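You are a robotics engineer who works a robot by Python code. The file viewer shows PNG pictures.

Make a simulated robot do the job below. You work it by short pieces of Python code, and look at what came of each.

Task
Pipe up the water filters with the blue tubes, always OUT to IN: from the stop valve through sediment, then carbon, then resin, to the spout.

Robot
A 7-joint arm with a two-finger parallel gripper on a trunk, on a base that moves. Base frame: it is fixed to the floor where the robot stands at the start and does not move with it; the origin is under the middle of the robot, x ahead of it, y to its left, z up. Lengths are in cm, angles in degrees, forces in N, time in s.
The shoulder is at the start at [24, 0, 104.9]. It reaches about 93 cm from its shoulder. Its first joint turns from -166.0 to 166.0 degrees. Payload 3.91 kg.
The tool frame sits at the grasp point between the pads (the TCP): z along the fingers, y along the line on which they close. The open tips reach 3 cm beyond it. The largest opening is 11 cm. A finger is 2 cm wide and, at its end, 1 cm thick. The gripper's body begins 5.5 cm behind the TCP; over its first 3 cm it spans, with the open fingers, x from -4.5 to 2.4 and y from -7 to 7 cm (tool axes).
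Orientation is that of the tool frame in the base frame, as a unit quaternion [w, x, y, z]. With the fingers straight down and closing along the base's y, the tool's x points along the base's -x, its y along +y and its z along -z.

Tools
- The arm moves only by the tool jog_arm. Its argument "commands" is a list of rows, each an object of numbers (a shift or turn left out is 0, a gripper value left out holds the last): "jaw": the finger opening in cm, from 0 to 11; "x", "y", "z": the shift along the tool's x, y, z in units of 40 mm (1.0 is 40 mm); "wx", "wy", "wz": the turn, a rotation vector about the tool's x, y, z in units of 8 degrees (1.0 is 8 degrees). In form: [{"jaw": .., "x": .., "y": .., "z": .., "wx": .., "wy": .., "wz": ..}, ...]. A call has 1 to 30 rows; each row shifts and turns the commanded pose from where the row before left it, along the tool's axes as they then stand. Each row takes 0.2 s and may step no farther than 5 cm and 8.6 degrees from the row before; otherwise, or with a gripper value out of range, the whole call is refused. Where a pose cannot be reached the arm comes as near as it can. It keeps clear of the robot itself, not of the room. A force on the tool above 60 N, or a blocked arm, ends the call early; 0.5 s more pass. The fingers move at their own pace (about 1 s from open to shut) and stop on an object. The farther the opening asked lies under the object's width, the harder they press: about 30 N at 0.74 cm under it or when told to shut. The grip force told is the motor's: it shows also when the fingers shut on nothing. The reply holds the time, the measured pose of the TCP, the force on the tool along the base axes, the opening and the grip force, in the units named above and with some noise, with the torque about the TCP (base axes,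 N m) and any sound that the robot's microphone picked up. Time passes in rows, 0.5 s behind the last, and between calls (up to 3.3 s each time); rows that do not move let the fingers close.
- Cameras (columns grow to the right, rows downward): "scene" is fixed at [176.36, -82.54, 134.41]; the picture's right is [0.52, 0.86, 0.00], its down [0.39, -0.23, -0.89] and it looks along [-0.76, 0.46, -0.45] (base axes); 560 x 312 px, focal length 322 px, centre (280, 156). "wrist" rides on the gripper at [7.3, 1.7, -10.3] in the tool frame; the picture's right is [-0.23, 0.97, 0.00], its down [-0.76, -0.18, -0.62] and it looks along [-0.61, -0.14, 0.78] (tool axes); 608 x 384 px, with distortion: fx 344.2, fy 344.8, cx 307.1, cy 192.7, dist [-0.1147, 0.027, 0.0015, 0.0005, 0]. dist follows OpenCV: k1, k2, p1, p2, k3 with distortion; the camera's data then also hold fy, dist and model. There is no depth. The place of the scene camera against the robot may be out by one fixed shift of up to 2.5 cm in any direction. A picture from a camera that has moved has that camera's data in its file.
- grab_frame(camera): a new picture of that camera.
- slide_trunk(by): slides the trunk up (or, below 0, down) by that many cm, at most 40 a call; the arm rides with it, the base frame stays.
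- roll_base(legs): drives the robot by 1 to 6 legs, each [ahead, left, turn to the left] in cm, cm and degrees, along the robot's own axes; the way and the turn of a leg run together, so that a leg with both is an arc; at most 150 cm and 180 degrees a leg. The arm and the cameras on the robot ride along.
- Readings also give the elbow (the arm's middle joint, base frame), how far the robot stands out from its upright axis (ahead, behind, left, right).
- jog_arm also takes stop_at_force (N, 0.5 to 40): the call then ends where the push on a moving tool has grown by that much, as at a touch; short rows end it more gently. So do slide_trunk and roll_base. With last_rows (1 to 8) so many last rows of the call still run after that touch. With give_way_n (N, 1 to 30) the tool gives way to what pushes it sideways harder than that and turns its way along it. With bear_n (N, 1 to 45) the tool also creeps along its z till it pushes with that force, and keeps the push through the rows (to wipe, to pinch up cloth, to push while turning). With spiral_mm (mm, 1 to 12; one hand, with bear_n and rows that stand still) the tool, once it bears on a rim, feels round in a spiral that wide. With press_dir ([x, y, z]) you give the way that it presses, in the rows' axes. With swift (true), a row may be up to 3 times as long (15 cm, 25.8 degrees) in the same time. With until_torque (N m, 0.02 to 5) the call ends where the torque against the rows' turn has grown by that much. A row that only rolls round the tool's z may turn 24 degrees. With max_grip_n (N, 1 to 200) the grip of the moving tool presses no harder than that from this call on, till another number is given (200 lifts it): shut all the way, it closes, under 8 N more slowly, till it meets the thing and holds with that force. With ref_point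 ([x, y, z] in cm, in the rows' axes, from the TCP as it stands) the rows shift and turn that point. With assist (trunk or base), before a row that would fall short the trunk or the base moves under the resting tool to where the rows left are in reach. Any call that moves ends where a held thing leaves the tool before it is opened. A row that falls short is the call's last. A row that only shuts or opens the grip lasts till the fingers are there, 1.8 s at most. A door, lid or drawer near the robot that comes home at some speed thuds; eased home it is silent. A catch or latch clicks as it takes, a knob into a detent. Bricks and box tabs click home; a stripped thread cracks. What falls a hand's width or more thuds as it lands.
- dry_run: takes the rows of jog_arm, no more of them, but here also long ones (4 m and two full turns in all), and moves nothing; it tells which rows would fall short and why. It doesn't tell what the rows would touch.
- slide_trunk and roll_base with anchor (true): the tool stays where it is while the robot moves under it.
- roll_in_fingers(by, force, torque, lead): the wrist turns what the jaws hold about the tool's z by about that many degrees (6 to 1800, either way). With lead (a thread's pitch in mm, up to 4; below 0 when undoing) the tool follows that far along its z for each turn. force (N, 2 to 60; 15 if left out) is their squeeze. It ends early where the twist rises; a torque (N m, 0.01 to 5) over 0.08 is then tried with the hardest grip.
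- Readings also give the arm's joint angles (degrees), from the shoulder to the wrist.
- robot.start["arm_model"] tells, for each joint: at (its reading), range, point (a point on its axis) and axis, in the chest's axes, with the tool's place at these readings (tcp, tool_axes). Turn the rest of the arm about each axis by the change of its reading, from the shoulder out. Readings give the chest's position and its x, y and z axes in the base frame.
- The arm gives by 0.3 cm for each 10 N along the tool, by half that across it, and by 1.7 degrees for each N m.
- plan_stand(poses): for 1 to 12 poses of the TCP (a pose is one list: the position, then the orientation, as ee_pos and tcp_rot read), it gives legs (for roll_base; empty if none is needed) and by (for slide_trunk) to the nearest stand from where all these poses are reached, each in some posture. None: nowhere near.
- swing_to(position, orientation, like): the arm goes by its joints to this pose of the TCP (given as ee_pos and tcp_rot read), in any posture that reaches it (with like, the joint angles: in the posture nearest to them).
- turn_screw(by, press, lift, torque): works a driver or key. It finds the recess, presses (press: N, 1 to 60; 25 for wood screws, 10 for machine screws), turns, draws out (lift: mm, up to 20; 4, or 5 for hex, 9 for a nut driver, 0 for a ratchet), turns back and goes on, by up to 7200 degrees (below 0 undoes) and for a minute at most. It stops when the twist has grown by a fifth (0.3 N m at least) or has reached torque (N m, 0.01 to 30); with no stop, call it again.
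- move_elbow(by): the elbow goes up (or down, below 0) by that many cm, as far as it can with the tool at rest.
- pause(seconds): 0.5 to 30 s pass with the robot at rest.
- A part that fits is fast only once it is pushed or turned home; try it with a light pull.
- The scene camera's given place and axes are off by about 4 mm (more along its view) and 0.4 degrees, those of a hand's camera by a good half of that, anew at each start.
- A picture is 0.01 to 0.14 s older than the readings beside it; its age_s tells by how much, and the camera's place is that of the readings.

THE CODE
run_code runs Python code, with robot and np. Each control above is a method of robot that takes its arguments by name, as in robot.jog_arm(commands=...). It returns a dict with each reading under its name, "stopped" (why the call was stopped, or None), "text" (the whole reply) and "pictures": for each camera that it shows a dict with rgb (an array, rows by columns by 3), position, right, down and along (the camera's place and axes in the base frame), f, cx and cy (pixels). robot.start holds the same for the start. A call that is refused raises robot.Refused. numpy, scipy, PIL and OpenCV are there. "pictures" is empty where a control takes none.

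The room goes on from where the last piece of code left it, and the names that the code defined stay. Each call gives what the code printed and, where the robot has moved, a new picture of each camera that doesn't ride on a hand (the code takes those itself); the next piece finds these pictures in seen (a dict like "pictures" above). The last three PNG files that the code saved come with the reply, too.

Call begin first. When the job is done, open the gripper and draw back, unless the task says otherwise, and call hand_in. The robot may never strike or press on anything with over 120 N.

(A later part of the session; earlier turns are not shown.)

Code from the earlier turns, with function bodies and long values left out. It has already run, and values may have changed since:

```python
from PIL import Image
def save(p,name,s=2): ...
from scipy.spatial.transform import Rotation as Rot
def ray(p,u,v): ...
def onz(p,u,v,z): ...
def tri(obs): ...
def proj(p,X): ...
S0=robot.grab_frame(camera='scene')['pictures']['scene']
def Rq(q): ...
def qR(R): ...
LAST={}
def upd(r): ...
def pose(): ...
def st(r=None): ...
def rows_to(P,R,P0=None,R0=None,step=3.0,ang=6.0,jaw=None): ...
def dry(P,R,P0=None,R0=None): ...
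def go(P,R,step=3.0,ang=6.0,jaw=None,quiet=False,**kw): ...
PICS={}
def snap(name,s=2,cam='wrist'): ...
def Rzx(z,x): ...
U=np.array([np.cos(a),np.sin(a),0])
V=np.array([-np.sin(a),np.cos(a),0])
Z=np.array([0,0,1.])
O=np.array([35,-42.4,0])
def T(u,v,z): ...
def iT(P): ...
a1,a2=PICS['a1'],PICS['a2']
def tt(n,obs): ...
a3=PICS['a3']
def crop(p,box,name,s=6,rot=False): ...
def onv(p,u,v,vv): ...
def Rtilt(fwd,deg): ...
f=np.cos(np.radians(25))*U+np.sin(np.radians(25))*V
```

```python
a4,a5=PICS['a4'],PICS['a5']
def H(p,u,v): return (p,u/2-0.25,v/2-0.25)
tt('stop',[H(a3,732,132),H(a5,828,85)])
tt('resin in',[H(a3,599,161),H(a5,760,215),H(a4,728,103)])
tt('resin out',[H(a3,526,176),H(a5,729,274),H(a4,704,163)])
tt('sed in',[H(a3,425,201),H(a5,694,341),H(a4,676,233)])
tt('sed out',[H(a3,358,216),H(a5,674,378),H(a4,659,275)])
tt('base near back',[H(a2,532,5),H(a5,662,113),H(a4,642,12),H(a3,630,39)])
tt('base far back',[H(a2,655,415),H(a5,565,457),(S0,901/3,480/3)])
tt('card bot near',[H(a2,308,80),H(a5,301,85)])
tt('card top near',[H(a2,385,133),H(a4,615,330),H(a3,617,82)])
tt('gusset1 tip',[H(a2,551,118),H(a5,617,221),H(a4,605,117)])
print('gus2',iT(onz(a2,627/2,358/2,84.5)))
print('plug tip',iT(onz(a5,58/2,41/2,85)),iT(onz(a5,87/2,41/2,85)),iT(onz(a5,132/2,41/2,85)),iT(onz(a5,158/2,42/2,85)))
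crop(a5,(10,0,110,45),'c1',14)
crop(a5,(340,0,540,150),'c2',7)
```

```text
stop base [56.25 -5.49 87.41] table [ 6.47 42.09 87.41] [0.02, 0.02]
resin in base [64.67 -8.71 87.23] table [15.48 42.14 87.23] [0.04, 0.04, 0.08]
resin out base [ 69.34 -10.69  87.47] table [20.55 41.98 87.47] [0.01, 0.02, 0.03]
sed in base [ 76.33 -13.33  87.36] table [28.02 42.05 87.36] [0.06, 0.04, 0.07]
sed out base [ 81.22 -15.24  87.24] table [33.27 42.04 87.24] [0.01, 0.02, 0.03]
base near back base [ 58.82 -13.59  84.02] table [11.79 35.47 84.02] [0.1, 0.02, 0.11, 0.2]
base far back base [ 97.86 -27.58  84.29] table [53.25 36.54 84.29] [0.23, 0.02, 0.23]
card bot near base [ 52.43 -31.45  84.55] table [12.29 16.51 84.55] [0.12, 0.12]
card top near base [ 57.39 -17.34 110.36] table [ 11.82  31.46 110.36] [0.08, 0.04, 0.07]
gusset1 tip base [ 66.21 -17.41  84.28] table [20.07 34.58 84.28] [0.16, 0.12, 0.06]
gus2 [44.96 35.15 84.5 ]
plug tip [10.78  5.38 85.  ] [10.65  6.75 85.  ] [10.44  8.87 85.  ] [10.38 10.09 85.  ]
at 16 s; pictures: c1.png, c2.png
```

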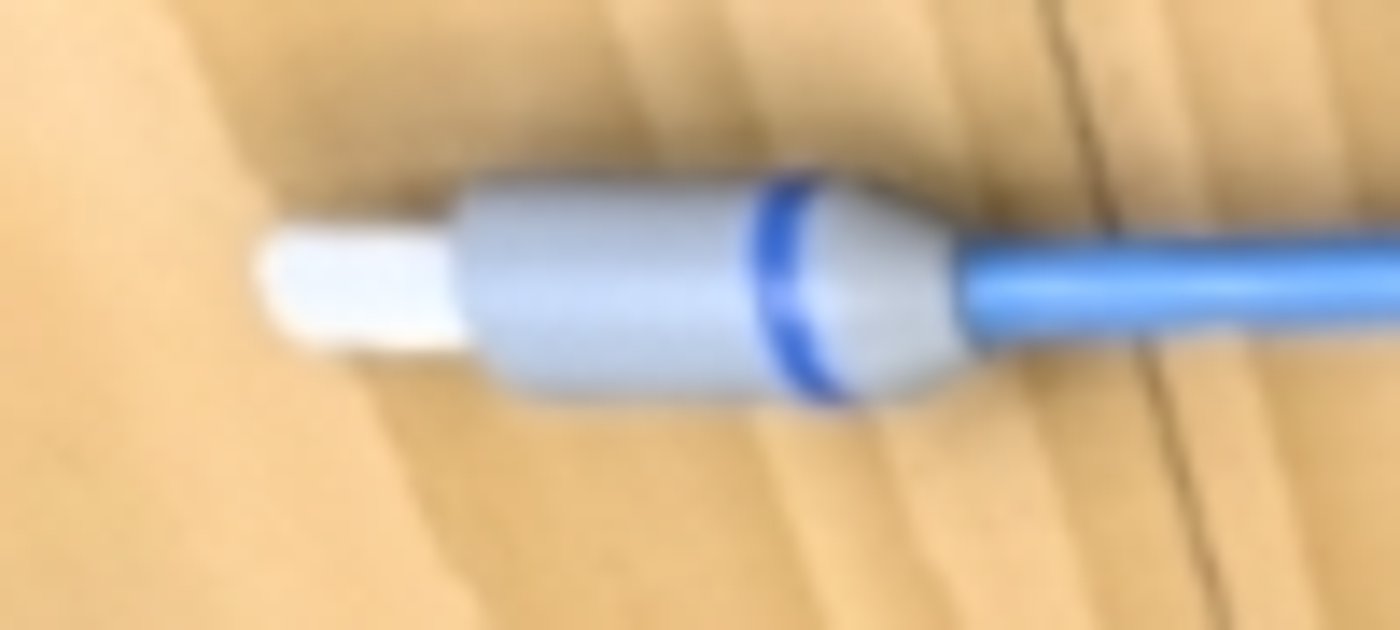

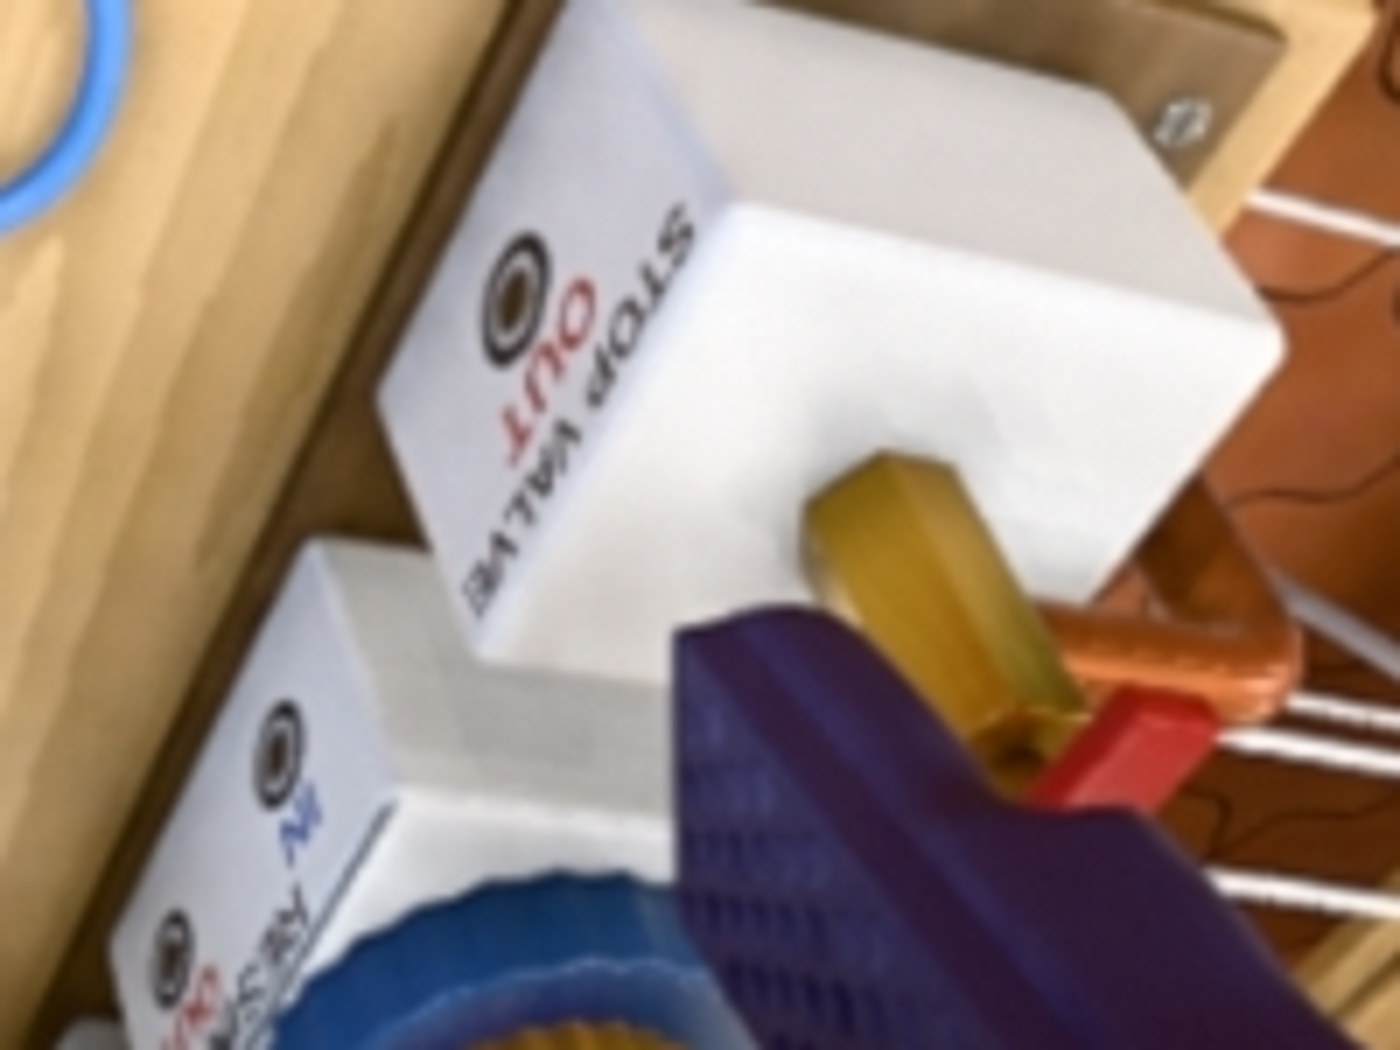

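```python
r=upd(robot.slide_trunk(by=11))
Rd=Rzx(-Z,-U)
go(T(15,36.5,120),Rd,jaw=0.3); 
go(T(15,36.5,111.5),Rd); snap('b1')
r=upd(robot.pause(seconds=1)); st()
```

```text
t 19.2 pos [62.39, -13.61, 120.15] F [0.2, 0.5, 0.0] T [0.03, 0.04, -0.02] w 0.37 gf 0.1 
   q [-39.2, 107.8, 63.8, 108.6, 63.2, 107.3, 123.5] elbow [52.05, 18.77, 128.18] stop: None
   err 0.31 cm 0.50 deg
t 20.3 pos [62.19, -13.86, 111.65] F [-0.1, 0.8, -0.9] T [-0.01, 0.05, -0.03] w 0.37 gf 0.0 
   q [-40.6, 102.2, 71.9, 117.1, 71.2, 99.9, 121.2] elbow [52.64, 20.05, 124.77] stop: None
   err 0.16 cm 0.58 deg
t 21.3 pos [62.18, -13.87, 111.7] F [-0.3, 0.3, -0.3] T [-0.01, -0.03, -0.01] w 0.37 gf 0.1 
   q [-40.6, 102.3, 71.8, 117.0, 71.1, 99.9, 121.2] elbow [52.64, 20.05, 124.77] stop: None
at 21 s; pictures: scene, b1.png
```

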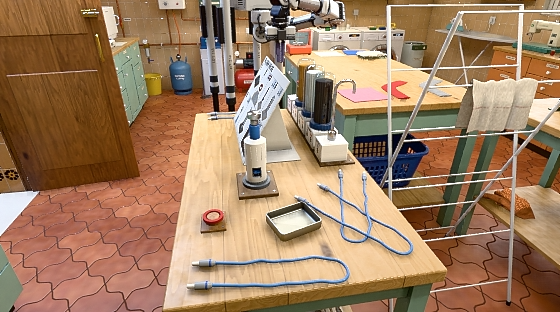

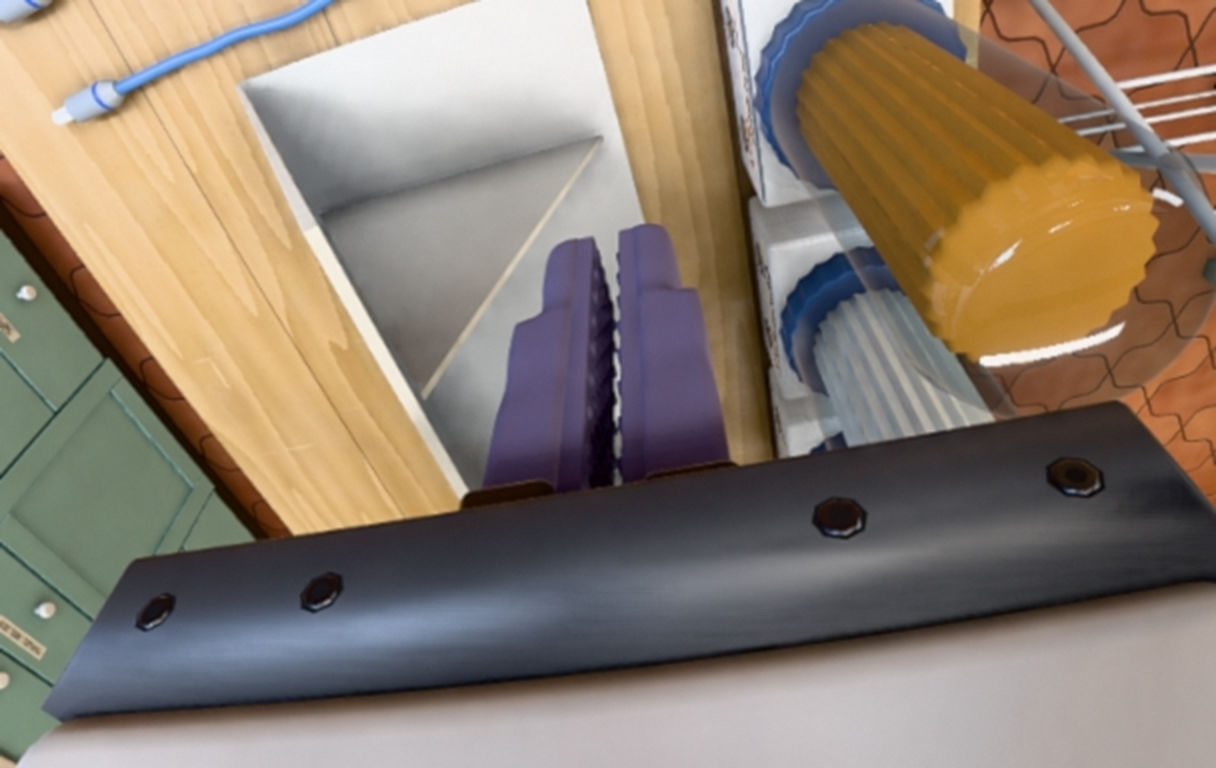

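```python
go(T(15,34,111.5),Rd,step=0.5,stop_at_force=5)
for v in (33.3,32.8,32.3,31.8):
    r=go(T(15,v,111.5),Rd,step=0.15,stop_at_force=5)
    if r['stopped']: break
r=upd(robot.pause(seconds=1)); st(); print(iT(pose()[0])); snap('b2')
```

```text
t 22.8 pos [61.29, -16.11, 111.31] F [0.0, 1.1, -0.8] T [0.01, -0.01, -0.02] w 0.37 gf 0.2 
   q [-37.3, 102.9, 72.7, 117.0, 70.6, 99.3, 117.9] elbow [53.61, 18.43, 124.99] stop: None
   err 0.19 cm 0.36 deg
t 24.3 pos [60.98, -16.86, 111.52] F [0.2, 0.4, -0.4] T [0.01, 0.02, -0.02] w 0.37 gf 0.1 
   q [-36.4, 103.0, 72.5, 116.8, 70.1, 99.0, 117.2] elbow [54.16, 18.2, 125.08] stop: None
   err 0.10 cm 0.26 deg
t 25.2 pos [60.8, -17.32, 111.55] F [-0.3, 1.3, -0.6] T [0.07, 0.0, -0.02] w 0.36 gf 0.0 
   q [-35.8, 103.1, 72.6, 116.7, 70.1, 98.9, 116.7] elbow [54.19, 17.8, 125.28] stop: None
   err 0.10 cm 0.26 deg
t 26.3 pos [60.71, -17.57, 111.46] F [0.9, 1.2, 0.6] T [0.04, 0.0, 0.03] w 0.36 gf 0.0 
   q [-35.2, 103.5, 72.9, 116.9, 70.2, 98.8, 115.9] elbow [54.28, 17.27, 125.27] stop: None
   err 0.15 cm 0.28 deg
t 27.5 pos [60.56, -18.29, 111.56] F [-0.1, 0.6, 1.2] T [-0.01, 0.02, 0.0] w 0.36 gf 0.0 
   q [-34.4, 103.5, 72.9, 116.6, 70.0, 98.6, 115.4] elbow [54.39, 16.56, 125.43] stop: None
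   err 0.15 cm 0.16 deg
t 28.5 pos [60.58, -18.28, 111.55] F [-0.3, -0.3, 0.4] T [0.0, -0.03, 0.0] w 0.37 gf 0.1 
   q [-34.4, 103.5, 72.9, 116.6, 70.0, 98.5, 115.4] elbow [54.39, 16.56, 125.43] stop: None
[ 15.13  31.74 111.55]
at 29 s; pictures: scene, b2.png
```

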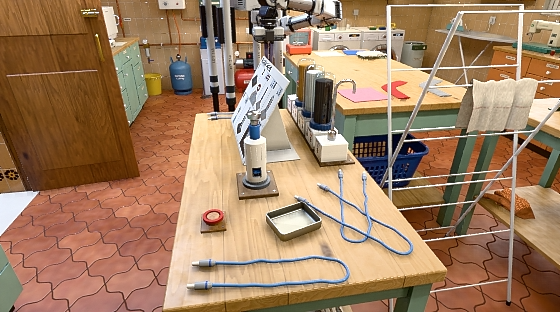

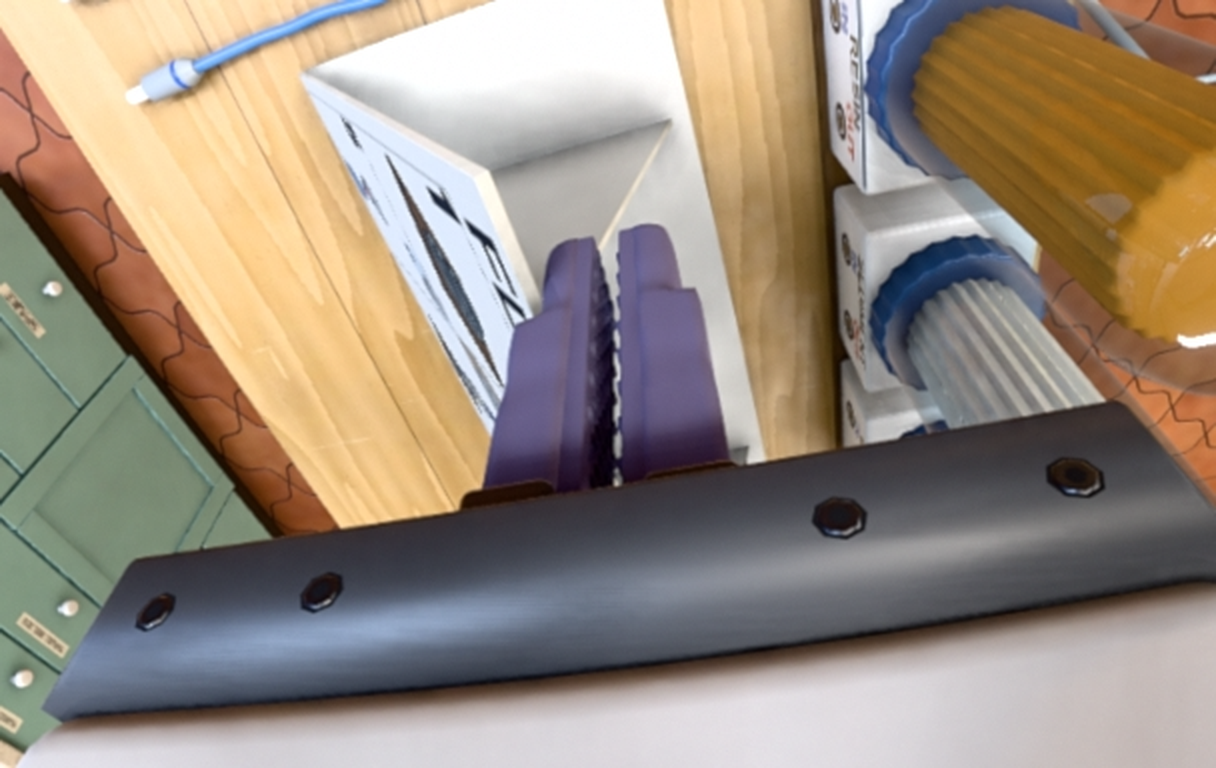

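```python
go(T(15,36.5,111.5),Rd,step=0.3); b3=snap('b3')
b1=PICS['b1']
print(iT(onz(b1,243/2,84/2,84.3)))
```

```text
t 32.0 pos [62.06, -13.87, 111.51] F [-0.3, -0.3, 0.1] T [0.0, -0.02, 0.0] w 0.37 gf 0.1 
   q [-40.8, 102.0, 71.8, 117.2, 70.9, 100.3, 121.1] elbow [52.59, 20.38, 124.33] stop: None
   err 0.15 cm 0.16 deg
[12.36 16.62 84.3 ]
at 32 s; pictures: scene, b3.png
```

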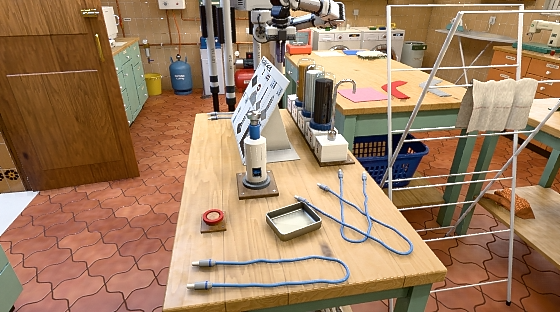

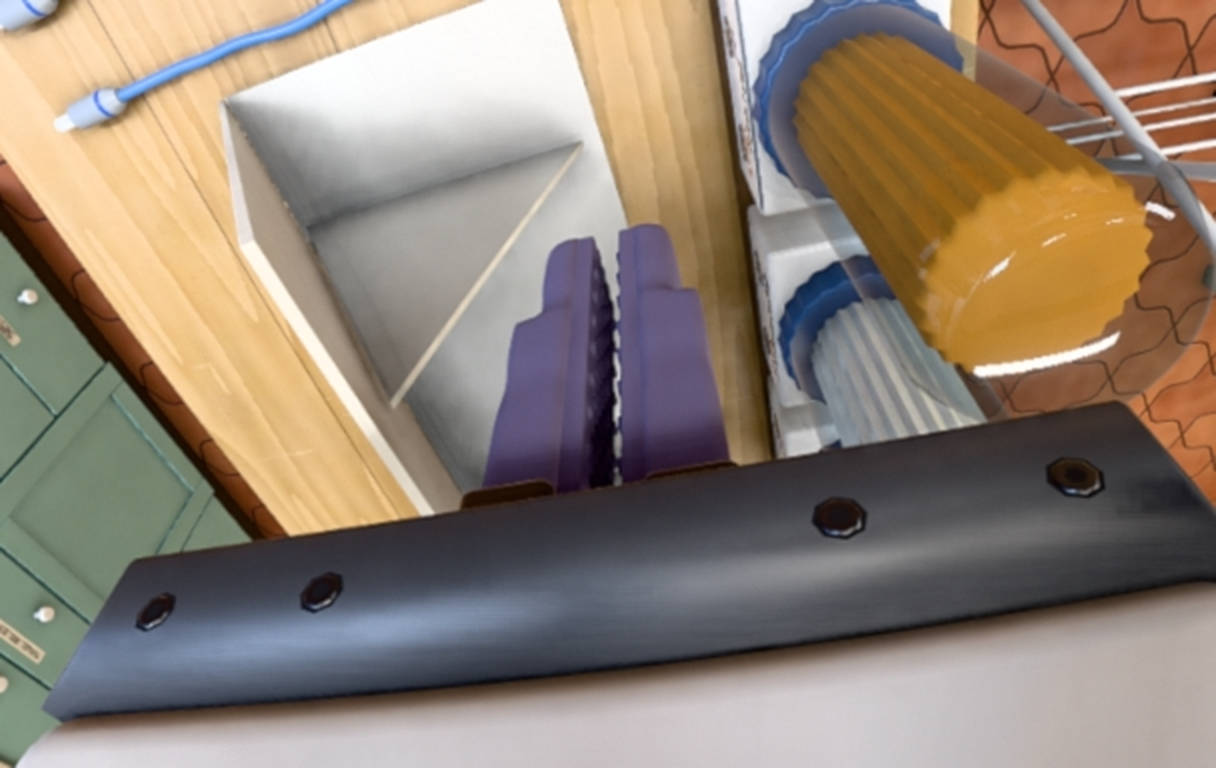

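```python
CARD0=dict(nf=(12.3,16.55),nb=(11.8,35.5),fb=(53.25,36.54),top=(11.82,31.46,110.3))
go(T(15,36.5,124),Rd,jaw=11)
tt('t2 corner',[H(a3,760,377),(S0,1030/3,322/3)])
for z in (76,80,84):
  print(z,[iT(onz(S0,u/3,v/3,z)).round(0) for u,v in ((1030,322),(860,165),(1390,295),(1130,150),(1015,272),(1057,305),(1165,297),(1115,264))])
Rl=Rtilt(np.array([0.2,1,0]),15)
dry(np.array([50,12,128]),Rl)
```

```text
t 33.5 pos [62.17, -13.74, 124.03] F [0.3, -0.7, 0.1] T [0.01, 0.0, 0.02] w 10.96 gf 0.1 
   q [-38.3, 110.9, 60.9, 104.7, 60.8, 110.3, 123.9] elbow [51.86, 18.08, 130.73] stop: None
   err 0.06 cm 0.23 deg
t2 corner base [65.39 18.03 84.62] table [ 6.48 67.33 84.62] [1.54, 1.54]
76 [array([-21.,  79.,  76.]), array([-194.,   80.,   76.]), array([-25., 158.,  76.]), array([-209.,  186.,   76.]), array([-55.,  88.,  76.]), array([-30.,  88.,  76.]), array([-31., 112.,  76.]), array([-57., 113.,  76.])]
80 [array([-9., 75., 80.]), array([-171.,   75.,   80.]), array([-13., 148.,  80.]), array([-184.,  175.,   80.]), array([-41.,  83.,  80.]), array([-18.,  83.,  80.]), array([-19., 105.,  80.]), array([-43., 106.,  80.])]
84 [array([ 2., 70., 84.]), array([-148.,   71.,   84.]), array([ -1., 138.,  84.]), array([-160.,  163.,   84.]), array([-27.,  78.,  84.]), array([-6., 78., 84.]), array([-7., 98., 84.]), array([-29.,  99.,  84.])]
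would fall short: row 10, 11, 12, 13 (row 10: the arm would meet the robot's body; short by 0.5 cm and 2.0 degrees; another posture of the arm reaches the last pose; with assist the robot looks for a place from which the rows are in reach)
at 33 s; pictures: scene
```

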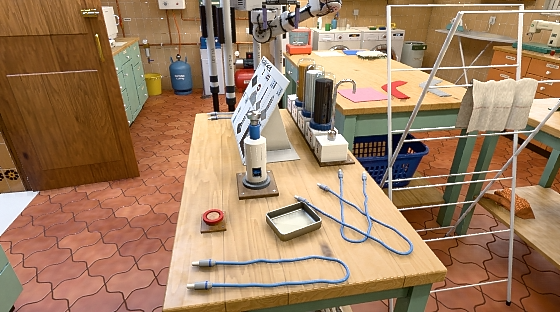

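```python
AM=robot.start['arm_model']
def fk(q,chest=None):
    R=np.eye(3);t=np.zeros(3);pts=[]
    for i in range(7):
        p=np.array(AM['point'][i]);ax=np.array(AM['axis'][i]);ax=ax/np.linalg.norm(ax)
        pts.append(R@p+t)
        Ri=Rot.from_rotvec(ax*np.radians(q[i]-AM['at'][i])).as_matrix()
        t=R@(p-Ri@p)+t;R=R@Ri
    P=R@np.array(AM['tcp'])+t;Rt=R@np.array(AM['tool_axes']).T
    if chest is None: chest=(np.array(LAST['chest position']),np.array(LAST['chest axes']).T)
    c,Rc=chest
    return c+Rc@P,Rc@Rt,np.array([c+Rc@x for x in pts])
P,R,pts=fk(LAST['joint angles']);print(P,pose()[0],pts,LAST['elbow'])
for pos,fw,t in (([58,0,128],[-0.3,1,0],35),([60,-5,126],[-0.5,1,0],40),([55,10,126],[-0.5,1,0],20)):
    dry(np.array(pos),Rtilt(np.array(fw),t))
```

```text
[ 62.23 -13.67 124.05] [ 62.17 -13.74 124.03] [[ 24.04  -0.04 125.92]
 [ 24.04  -0.04 115.92]
 [ 31.95   6.21 119.77]
 [ 51.86  18.01 130.37]
 [ 57.1    8.74 136.01]
 [ 62.14 -13.64 144.55]
 [ 62.18 -13.65 137.55]] [51.86, 18.08, 130.73]
would fall short: row 9, 10, 11, 12, 13, 14, 15, 16, 17 (row 9: joint 2, 6 at its end (1 is at the shoulder); short by 0.7 cm and 6.0 degrees; another posture of the arm reaches the last pose; with assist the robot looks for a place from which the rows are in reach)
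would fall short: row 8, 9, 10, 11, 12, 13, 14, 15, 16, 17, 18 (row 8: joint 2, 6 at its end (1 is at the shoulder); short by 0.3 cm and 4.0 degrees; another posture of the arm reaches the last pose; with assist the robot looks for a place from which the rows are in reach)
would fall short: row 14, 15, 16, 17, 18 (row 14: the arm would meet the robot's body; short by 1.2 cm and 7.0 degrees; another posture of the arm reaches the last pose; with assist the robot looks for a place from which the rows are in reach)
at 33 s; pictures: scene
```

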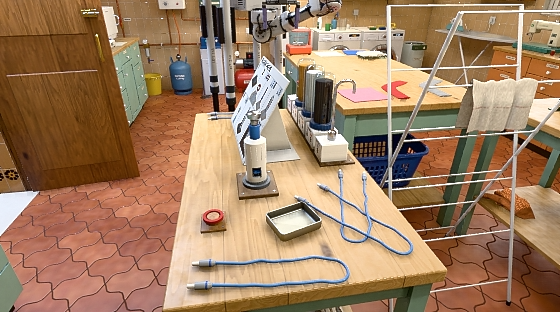

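```python
go(np.array([55,-12,124]),Rtilt([1,0,0],10))
r=upd(robot.roll_base(legs=[[0,0,85]])); print(r['text']); snap('c1')
```

```text
t 34.8 pos [54.96, -11.98, 124.08] F [0.2, 0.2, 0.2] T [0.01, -0.02, -0.01] w 10.96 gf 0.2 
   q [-49.9, 116.0, 52.7, 121.7, 57.6, 102.7, 96.2] elbow [46.18, 22.15, 133.79] stop: None
   err 0.09 cm 0.26 deg
clock: 38.7
ee_pos: [17.55, 53.58, 124.12]
tcp_rot: [0.063, -0.669, 0.739, 0.058]
ft_force: [-0.2, -0.3, -0.1]
wrist_torque: [-0.01, 0.01, 0.01]
grip_width: 10.96
grip_force: 0.0
joint angles: [-49.8, 115.9, 52.8, 121.6, 57.5, 102.8, 96.3]
elbow: [-17.42, 48.56, 133.57]
trunk travel left (down, up): [-67.3, 0.9]
robot x, y, heading: [-0.33, -0.11, 84.2]
stands out: [58.4, 34.0, 34.0, 34.0]
chest position: [1.54, 13.8, 115.94]
chest axes: [[0.1009, 0.9949, 0.0], [-0.9949, 0.1009, -0.0002], [-0.0002, 0.0, 1.0]]
at 39 s; pictures: scene, c1.png
```

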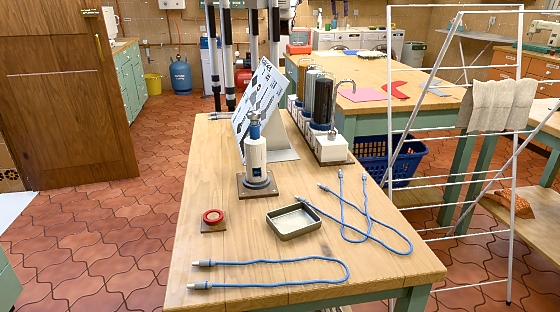

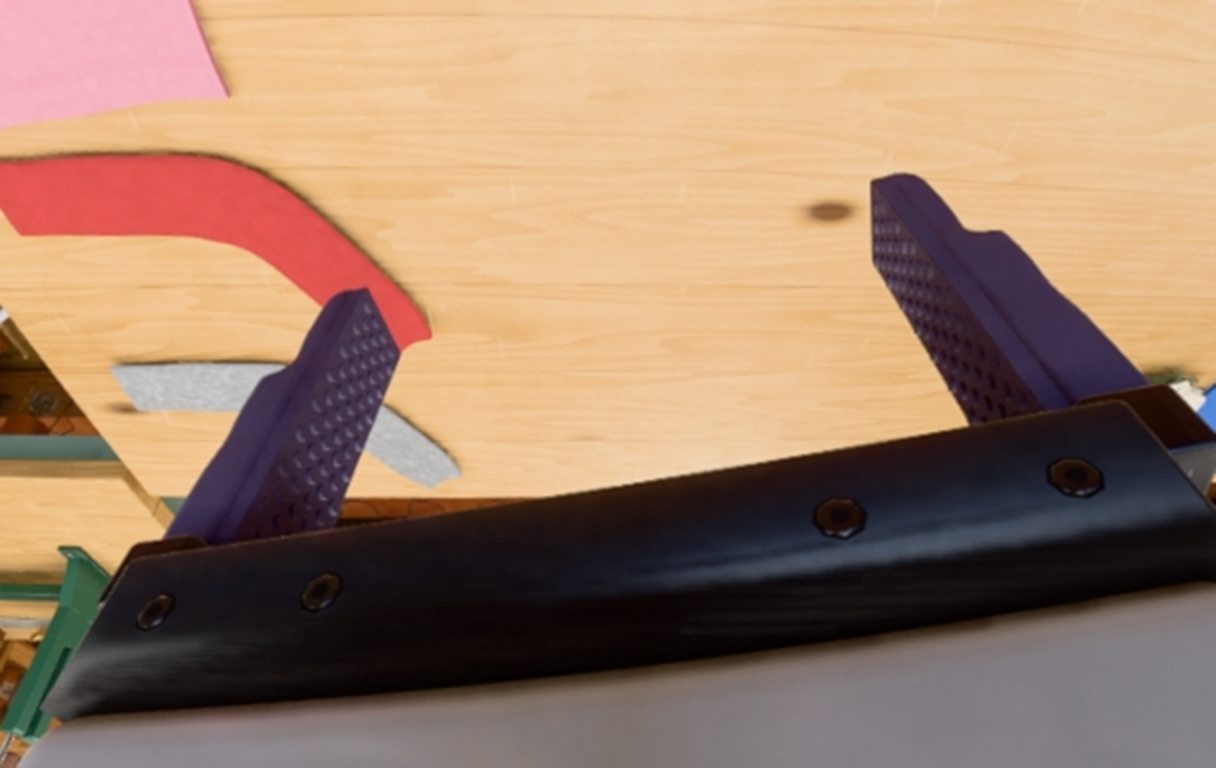

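```python
P,R=pose(); fw=np.array([0.1,0.995,0])
go(np.array([12,50,120]),Rtilt(fw,-8)); snap('c2')
```

```text
t 39.8 pos [11.78, 49.77, 119.89] F [0.0, 0.2, 0.1] T [-0.01, -0.01, -0.02] w 10.96 gf 0.0 
   q [-56.3, 107.0, 54.4, 126.2, 46.0, 107.0, 96.9] elbow [-21.82, 47.43, 128.0] stop: None
   err 0.34 cm 0.38 deg
at 40 s; pictures: scene, c2.png
```

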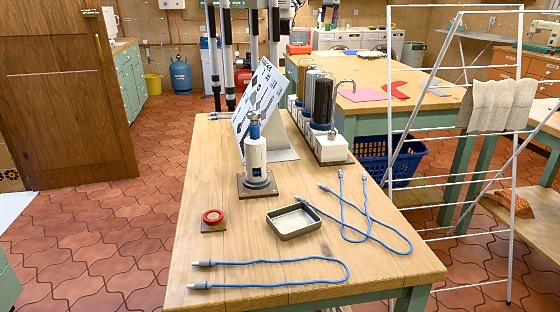

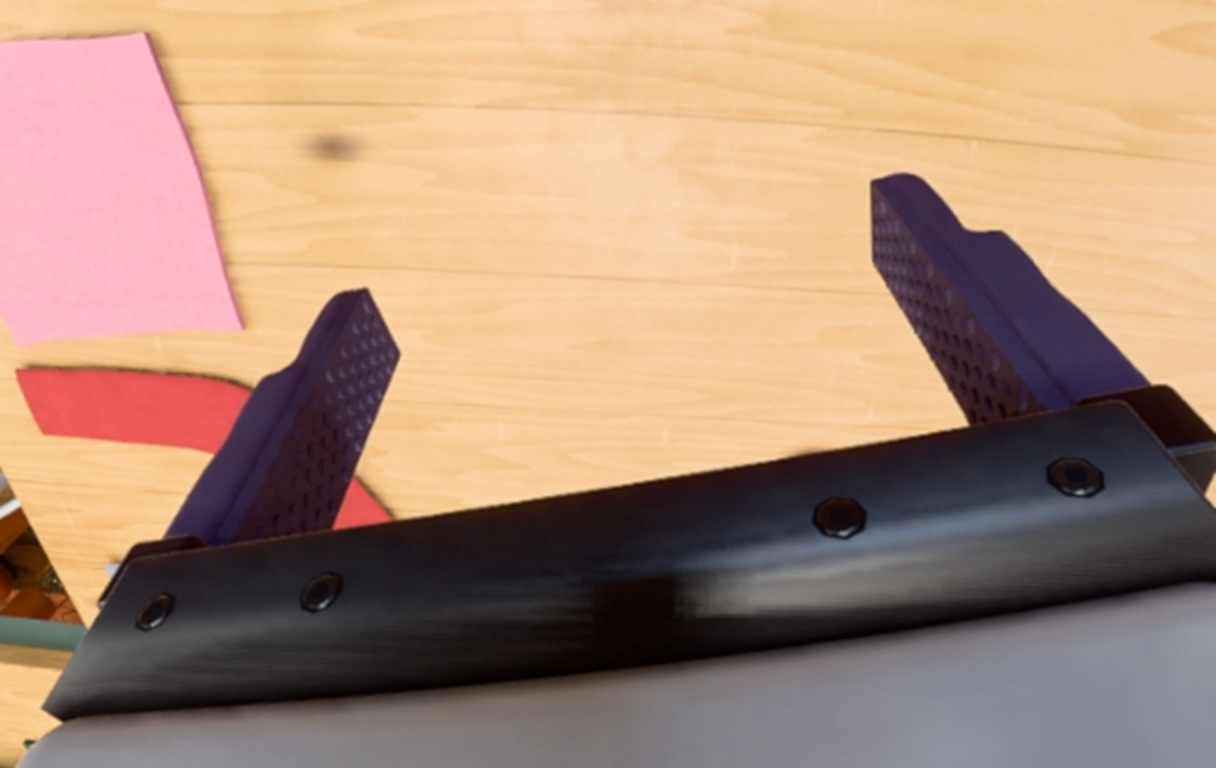

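```python
c1,c2=PICS['c1'],PICS['c2']
tt('pink',[H(c1,229,96),H(c2,243,329),(S0,1115/3,264/3)])
tt('pink2',[H(c2,147,33),(S0,1013/3,270/3)])
tt('pink3',[H(c2,18,345),(S0,1165/3,298/3)])
for uv in ((600,0),(1200,0),(1200,300),(600,400)): print(iT(onz(c2,uv[0]/2,uv[1]/2,84)))
r=upd(robot.roll_base(legs=[[0,0,-105]])); print(r['text']); snap('c3')
```

```text
pink base [46.53 56.42 84.87] table [-24.99  96.3   84.87] [0.33, 0.41, 0.74]
pink2 base [40.6  35.91 85.41] table [-23.1   75.04  85.41] [0.83, 0.83]
pink3 base [66.14 50.16 85.02] table [-4.44 97.56 85.02] [0.58, 0.58]
[-52.68  72.23  84.  ]
[-90.4   69.12  84.  ]
[-99.78  89.2   84.  ]
[-53.62 101.26  84.  ]
clock: 44.6
ee_pos: [44.78, -24.84, 120.15]
tcp_rot: [-0.066, 0.186, 0.98, 0.012]
ft_force: [0.8, 0.3, 1.1]
wrist_torque: [0.03, 0.01, -0.02]
grip_width: 10.96
grip_force: 0.0
joint angles: [-56.1, 107.2, 54.5, 126.1, 46.0, 107.0, 96.9]
elbow: [51.69, 7.97, 128.35]
trunk travel left (down, up): [-67.3, 0.9]
robot x, y, heading: [0.03, -0.15, -21.7]
stands out: [58.0, 34.0, 34.0, 34.0]
chest position: [13.04, -5.22, 115.76]
chest axes: [[0.9301, -0.3674, 0.0], [0.3674, 0.9301, 0.0002], [-0.0001, -0.0002, 1.0]]
at 45 s; pictures: scene, c3.png
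```

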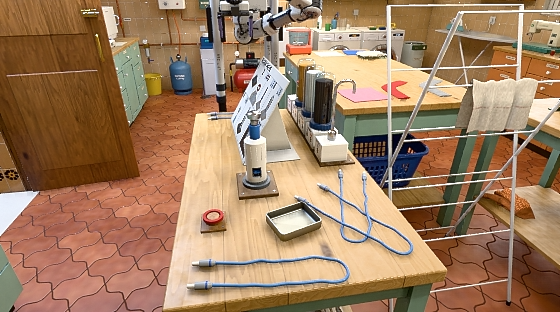

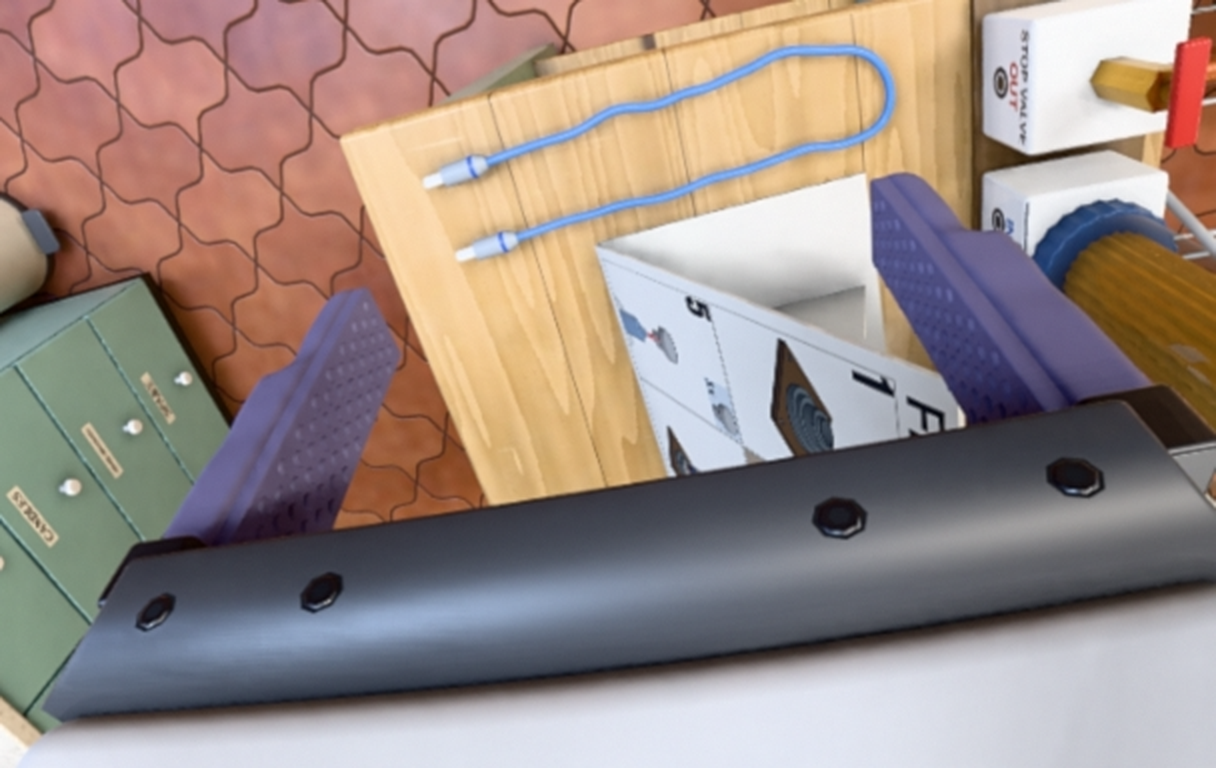

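```python
c3=PICS['c3'];b3=PICS['b3'];b2=PICS['b2']
print(proj(c3,T(6.47,42.09,87.41))*2+0.5,'vs 1001,82')
print(proj(c3,T(10.78,5.38,84.7))*2+0.5,'vs 457,257')
print('card nf',iT(onz(c3,597/2,246/2,84.3)),'nb',iT(onz(c3,865/2,175/2,84.2)))
tt('top near',[H(b3,244,247),H(b2,485,171)])
S=robot.grab_frame(camera='scene')['pictures']['scene']
crop(S,(220,45,310,175),'c1',9)
def Rcard(yaw=0):
    c,s=np.cos(np.radians(yaw)),np.sin(np.radians(yaw))
    Uc=c*U+s*V;Vc=-s*U+c*V
    return Rzx(-(0.5*Vc+0.866*Z),-Uc)
dry(T(30,33,120),Rcard(3))
```

```text
[[1000.41   85.55]] vs 1001,82
[[459.13 256.79]] vs 457,257
card nf [12.43 15.25 84.3 ] nb [11.4  34.33 84.2 ]
top near base [ 56.69 -18.21 110.68] table [ 11.47  30.4  110.68] [0.05, 0.05]
every row is in reach
at 45 s; pictures: scene, c1.png
```

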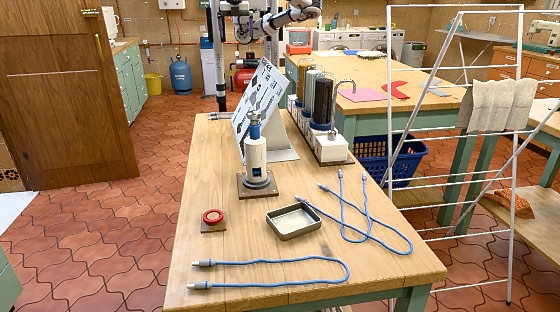

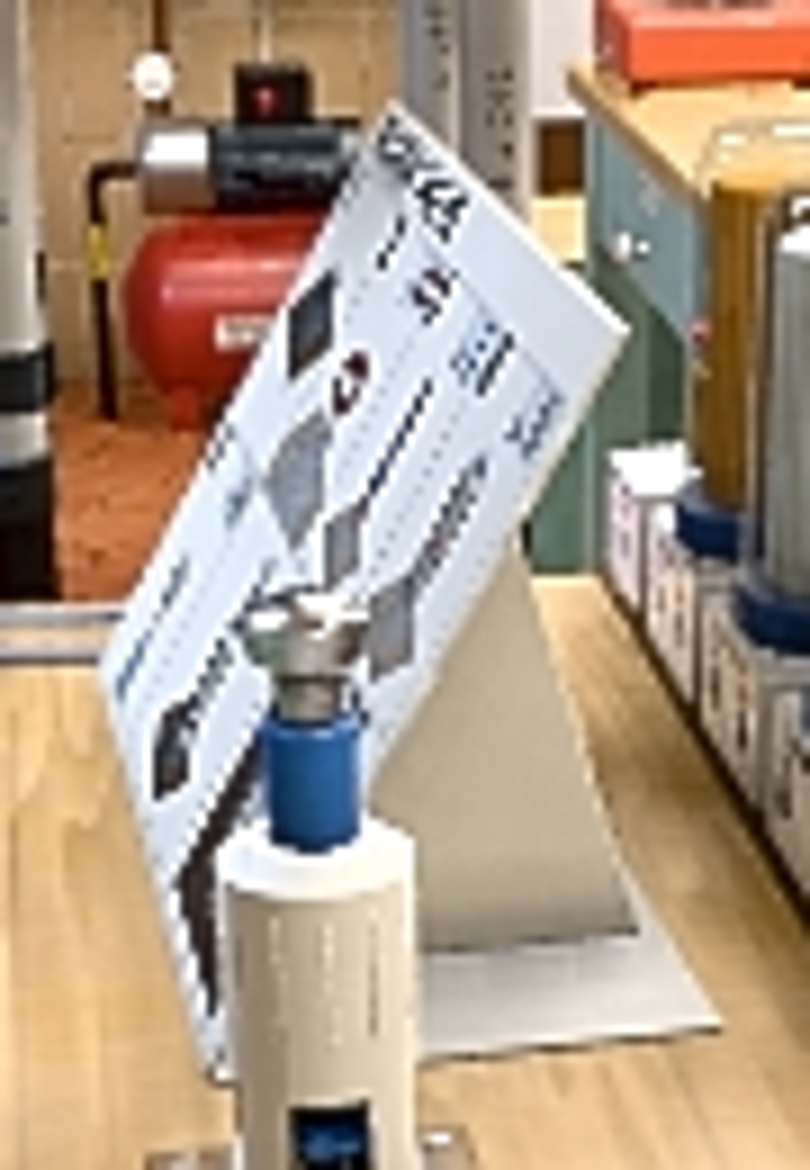

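```python
Rc=Rcard(3.1); top=T(32.4,31.4,110.2)
go(top-9*Rc[:,2],Rc,jaw=4); snap('d1')
go(top-4.5*Rc[:,2],Rc,step=1.5); snap('d2')
```

```text
t 47.4 pos [77.91, -20.5, 117.66] F [-0.5, -0.3, 0.2] T [0.0, 0.0, -0.02] w 3.96 gf 0.1 
   q [-55.2, 96.1, 67.9, 73.4, 62.4, 99.4, 149.1] elbow [53.86, 8.36, 121.36] stop: None
   err 0.34 cm 0.16 deg
t 48.4 pos [77.11, -22.62, 114.27] F [0.9, 0.5, 0.2] T [-0.01, 0.0, 0.01] w 3.96 gf 0.2 
   q [-55.2, 93.1, 69.6, 78.0, 64.5, 95.4, 147.2] elbow [53.97, 8.56, 119.68] stop: None
   err 0.24 cm 0.12 deg
at 48 s; pictures: scene, d1.png, d2.png
```

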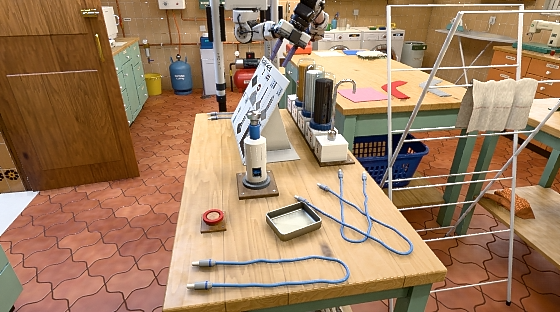

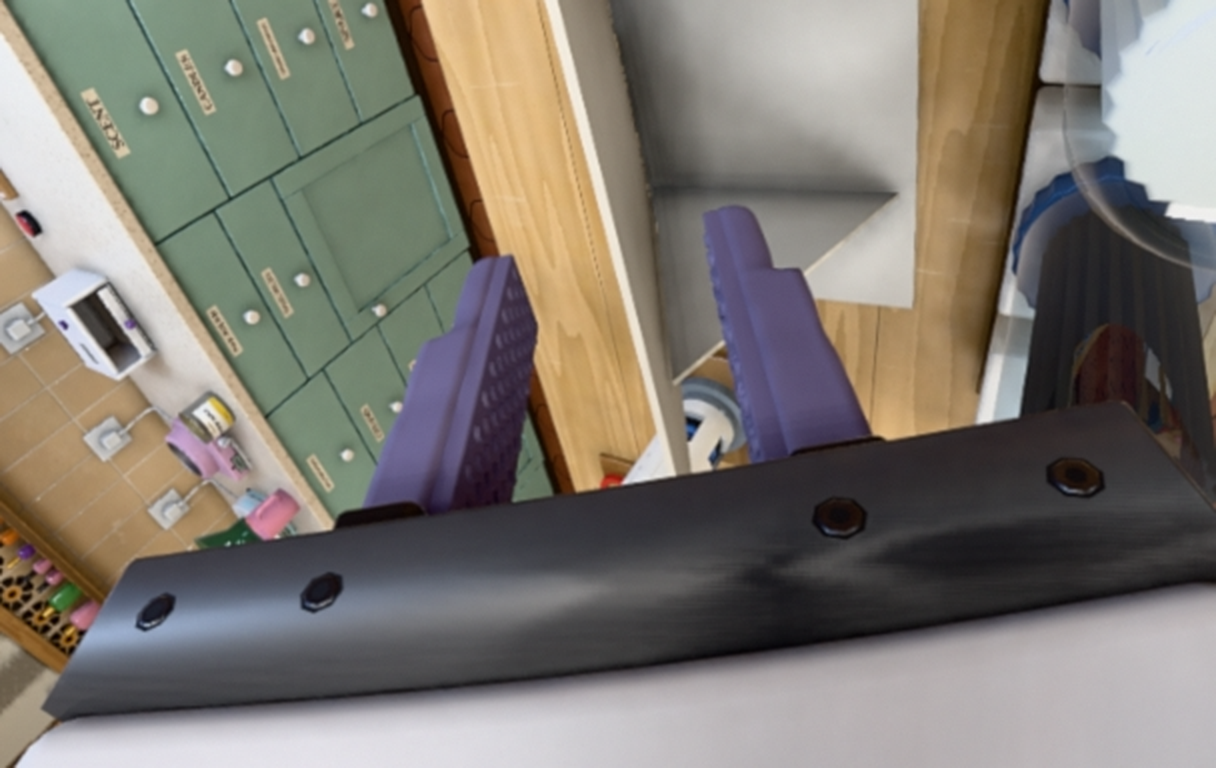

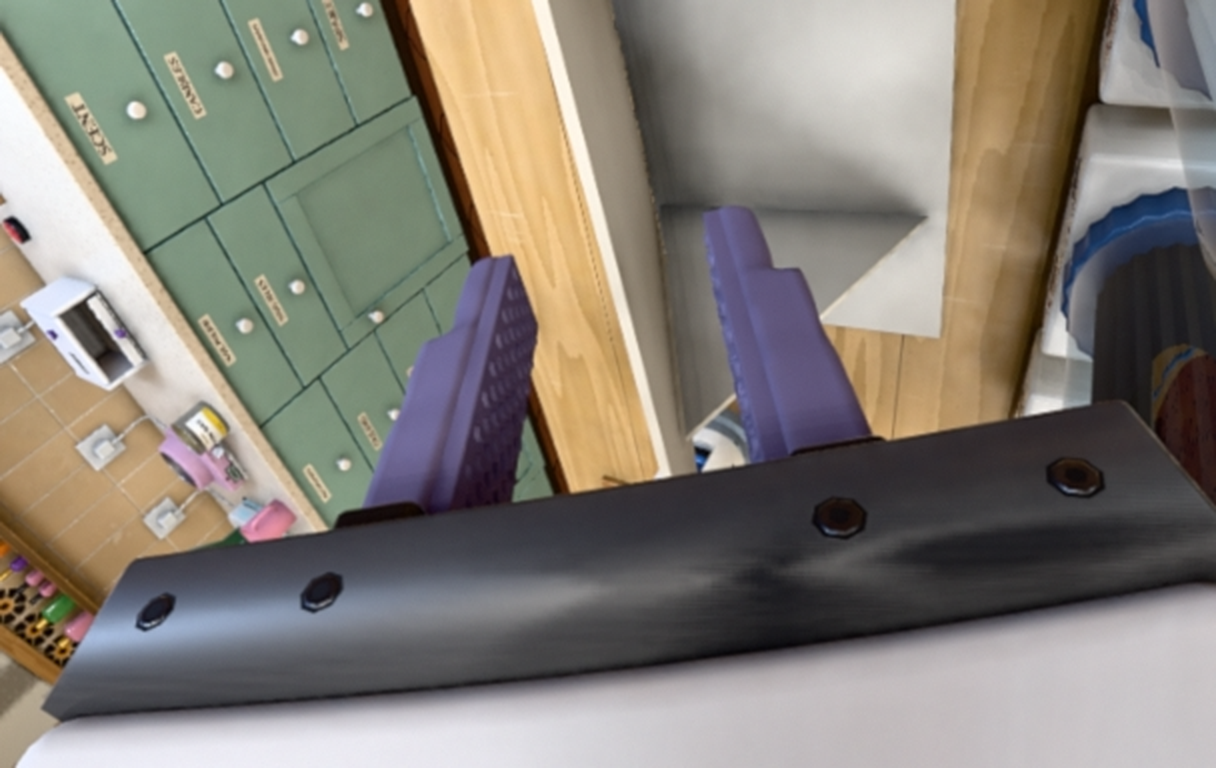

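```python
def jaw(w,n=1,**kw):
    r=upd(robot.jog_arm(commands=[dict(jaw=w)]*n,**kw)); st(); return r
r=go(top+0.5*Rc[:,2],Rc,step=0.7,stop_at_force=6)
if not r['stopped']:
    jaw(0,2,max_grip_n=40); snap('d3')
    CG=pose()
    r=go(CG[0]+3*Z,Rc,step=0.5,stop_at_force=15)
    upd(robot.pause(seconds=1)); st(); snap('d4')
```

```text
t 51.0 pos [76.58, -25.13, 109.78] F [-0.5, -0.5, -0.1] T [-0.01, -0.03, -0.02] w 3.96 gf 0.1 
   q [-54.4, 89.5, 72.4, 81.9, 67.6, 91.0, 145.4] elbow [54.67, 7.89, 117.02] stop: None
   err 0.11 cm 0.14 deg
t 51.9 pos [76.55, -25.33, 109.71] F [-1.2, -2.0, 2.0] T [-0.03, -0.01, 0.01] w 0.28 gf 30.2 
   q [-54.4, 89.5, 72.4, 82.0, 67.5, 91.0, 145.4] elbow [54.67, 7.89, 117.02] stop: None
t 53.5 pos [76.69, -25.2, 112.58] F [0.3, 0.3, -2.6] T [0.15, -0.09, 0.0] w 0.28 gf 30.0 
   q [-53.6, 92.0, 70.6, 80.3, 66.0, 93.1, 144.7] elbow [54.36, 7.23, 118.34] stop: None
   err 0.23 cm 0.33 deg
t 54.5 pos [76.7, -25.19, 112.53] F [0.3, 0.0, -2.5] T [0.14, -0.05, 0.02] w 0.28 gf 29.4 
   q [-53.6, 91.9, 70.6, 80.3, 66.0, 93.1, 144.7] elbow [54.36, 7.23, 118.34] stop: None
at 55 s; pictures: scene, d3.png, d4.png
```

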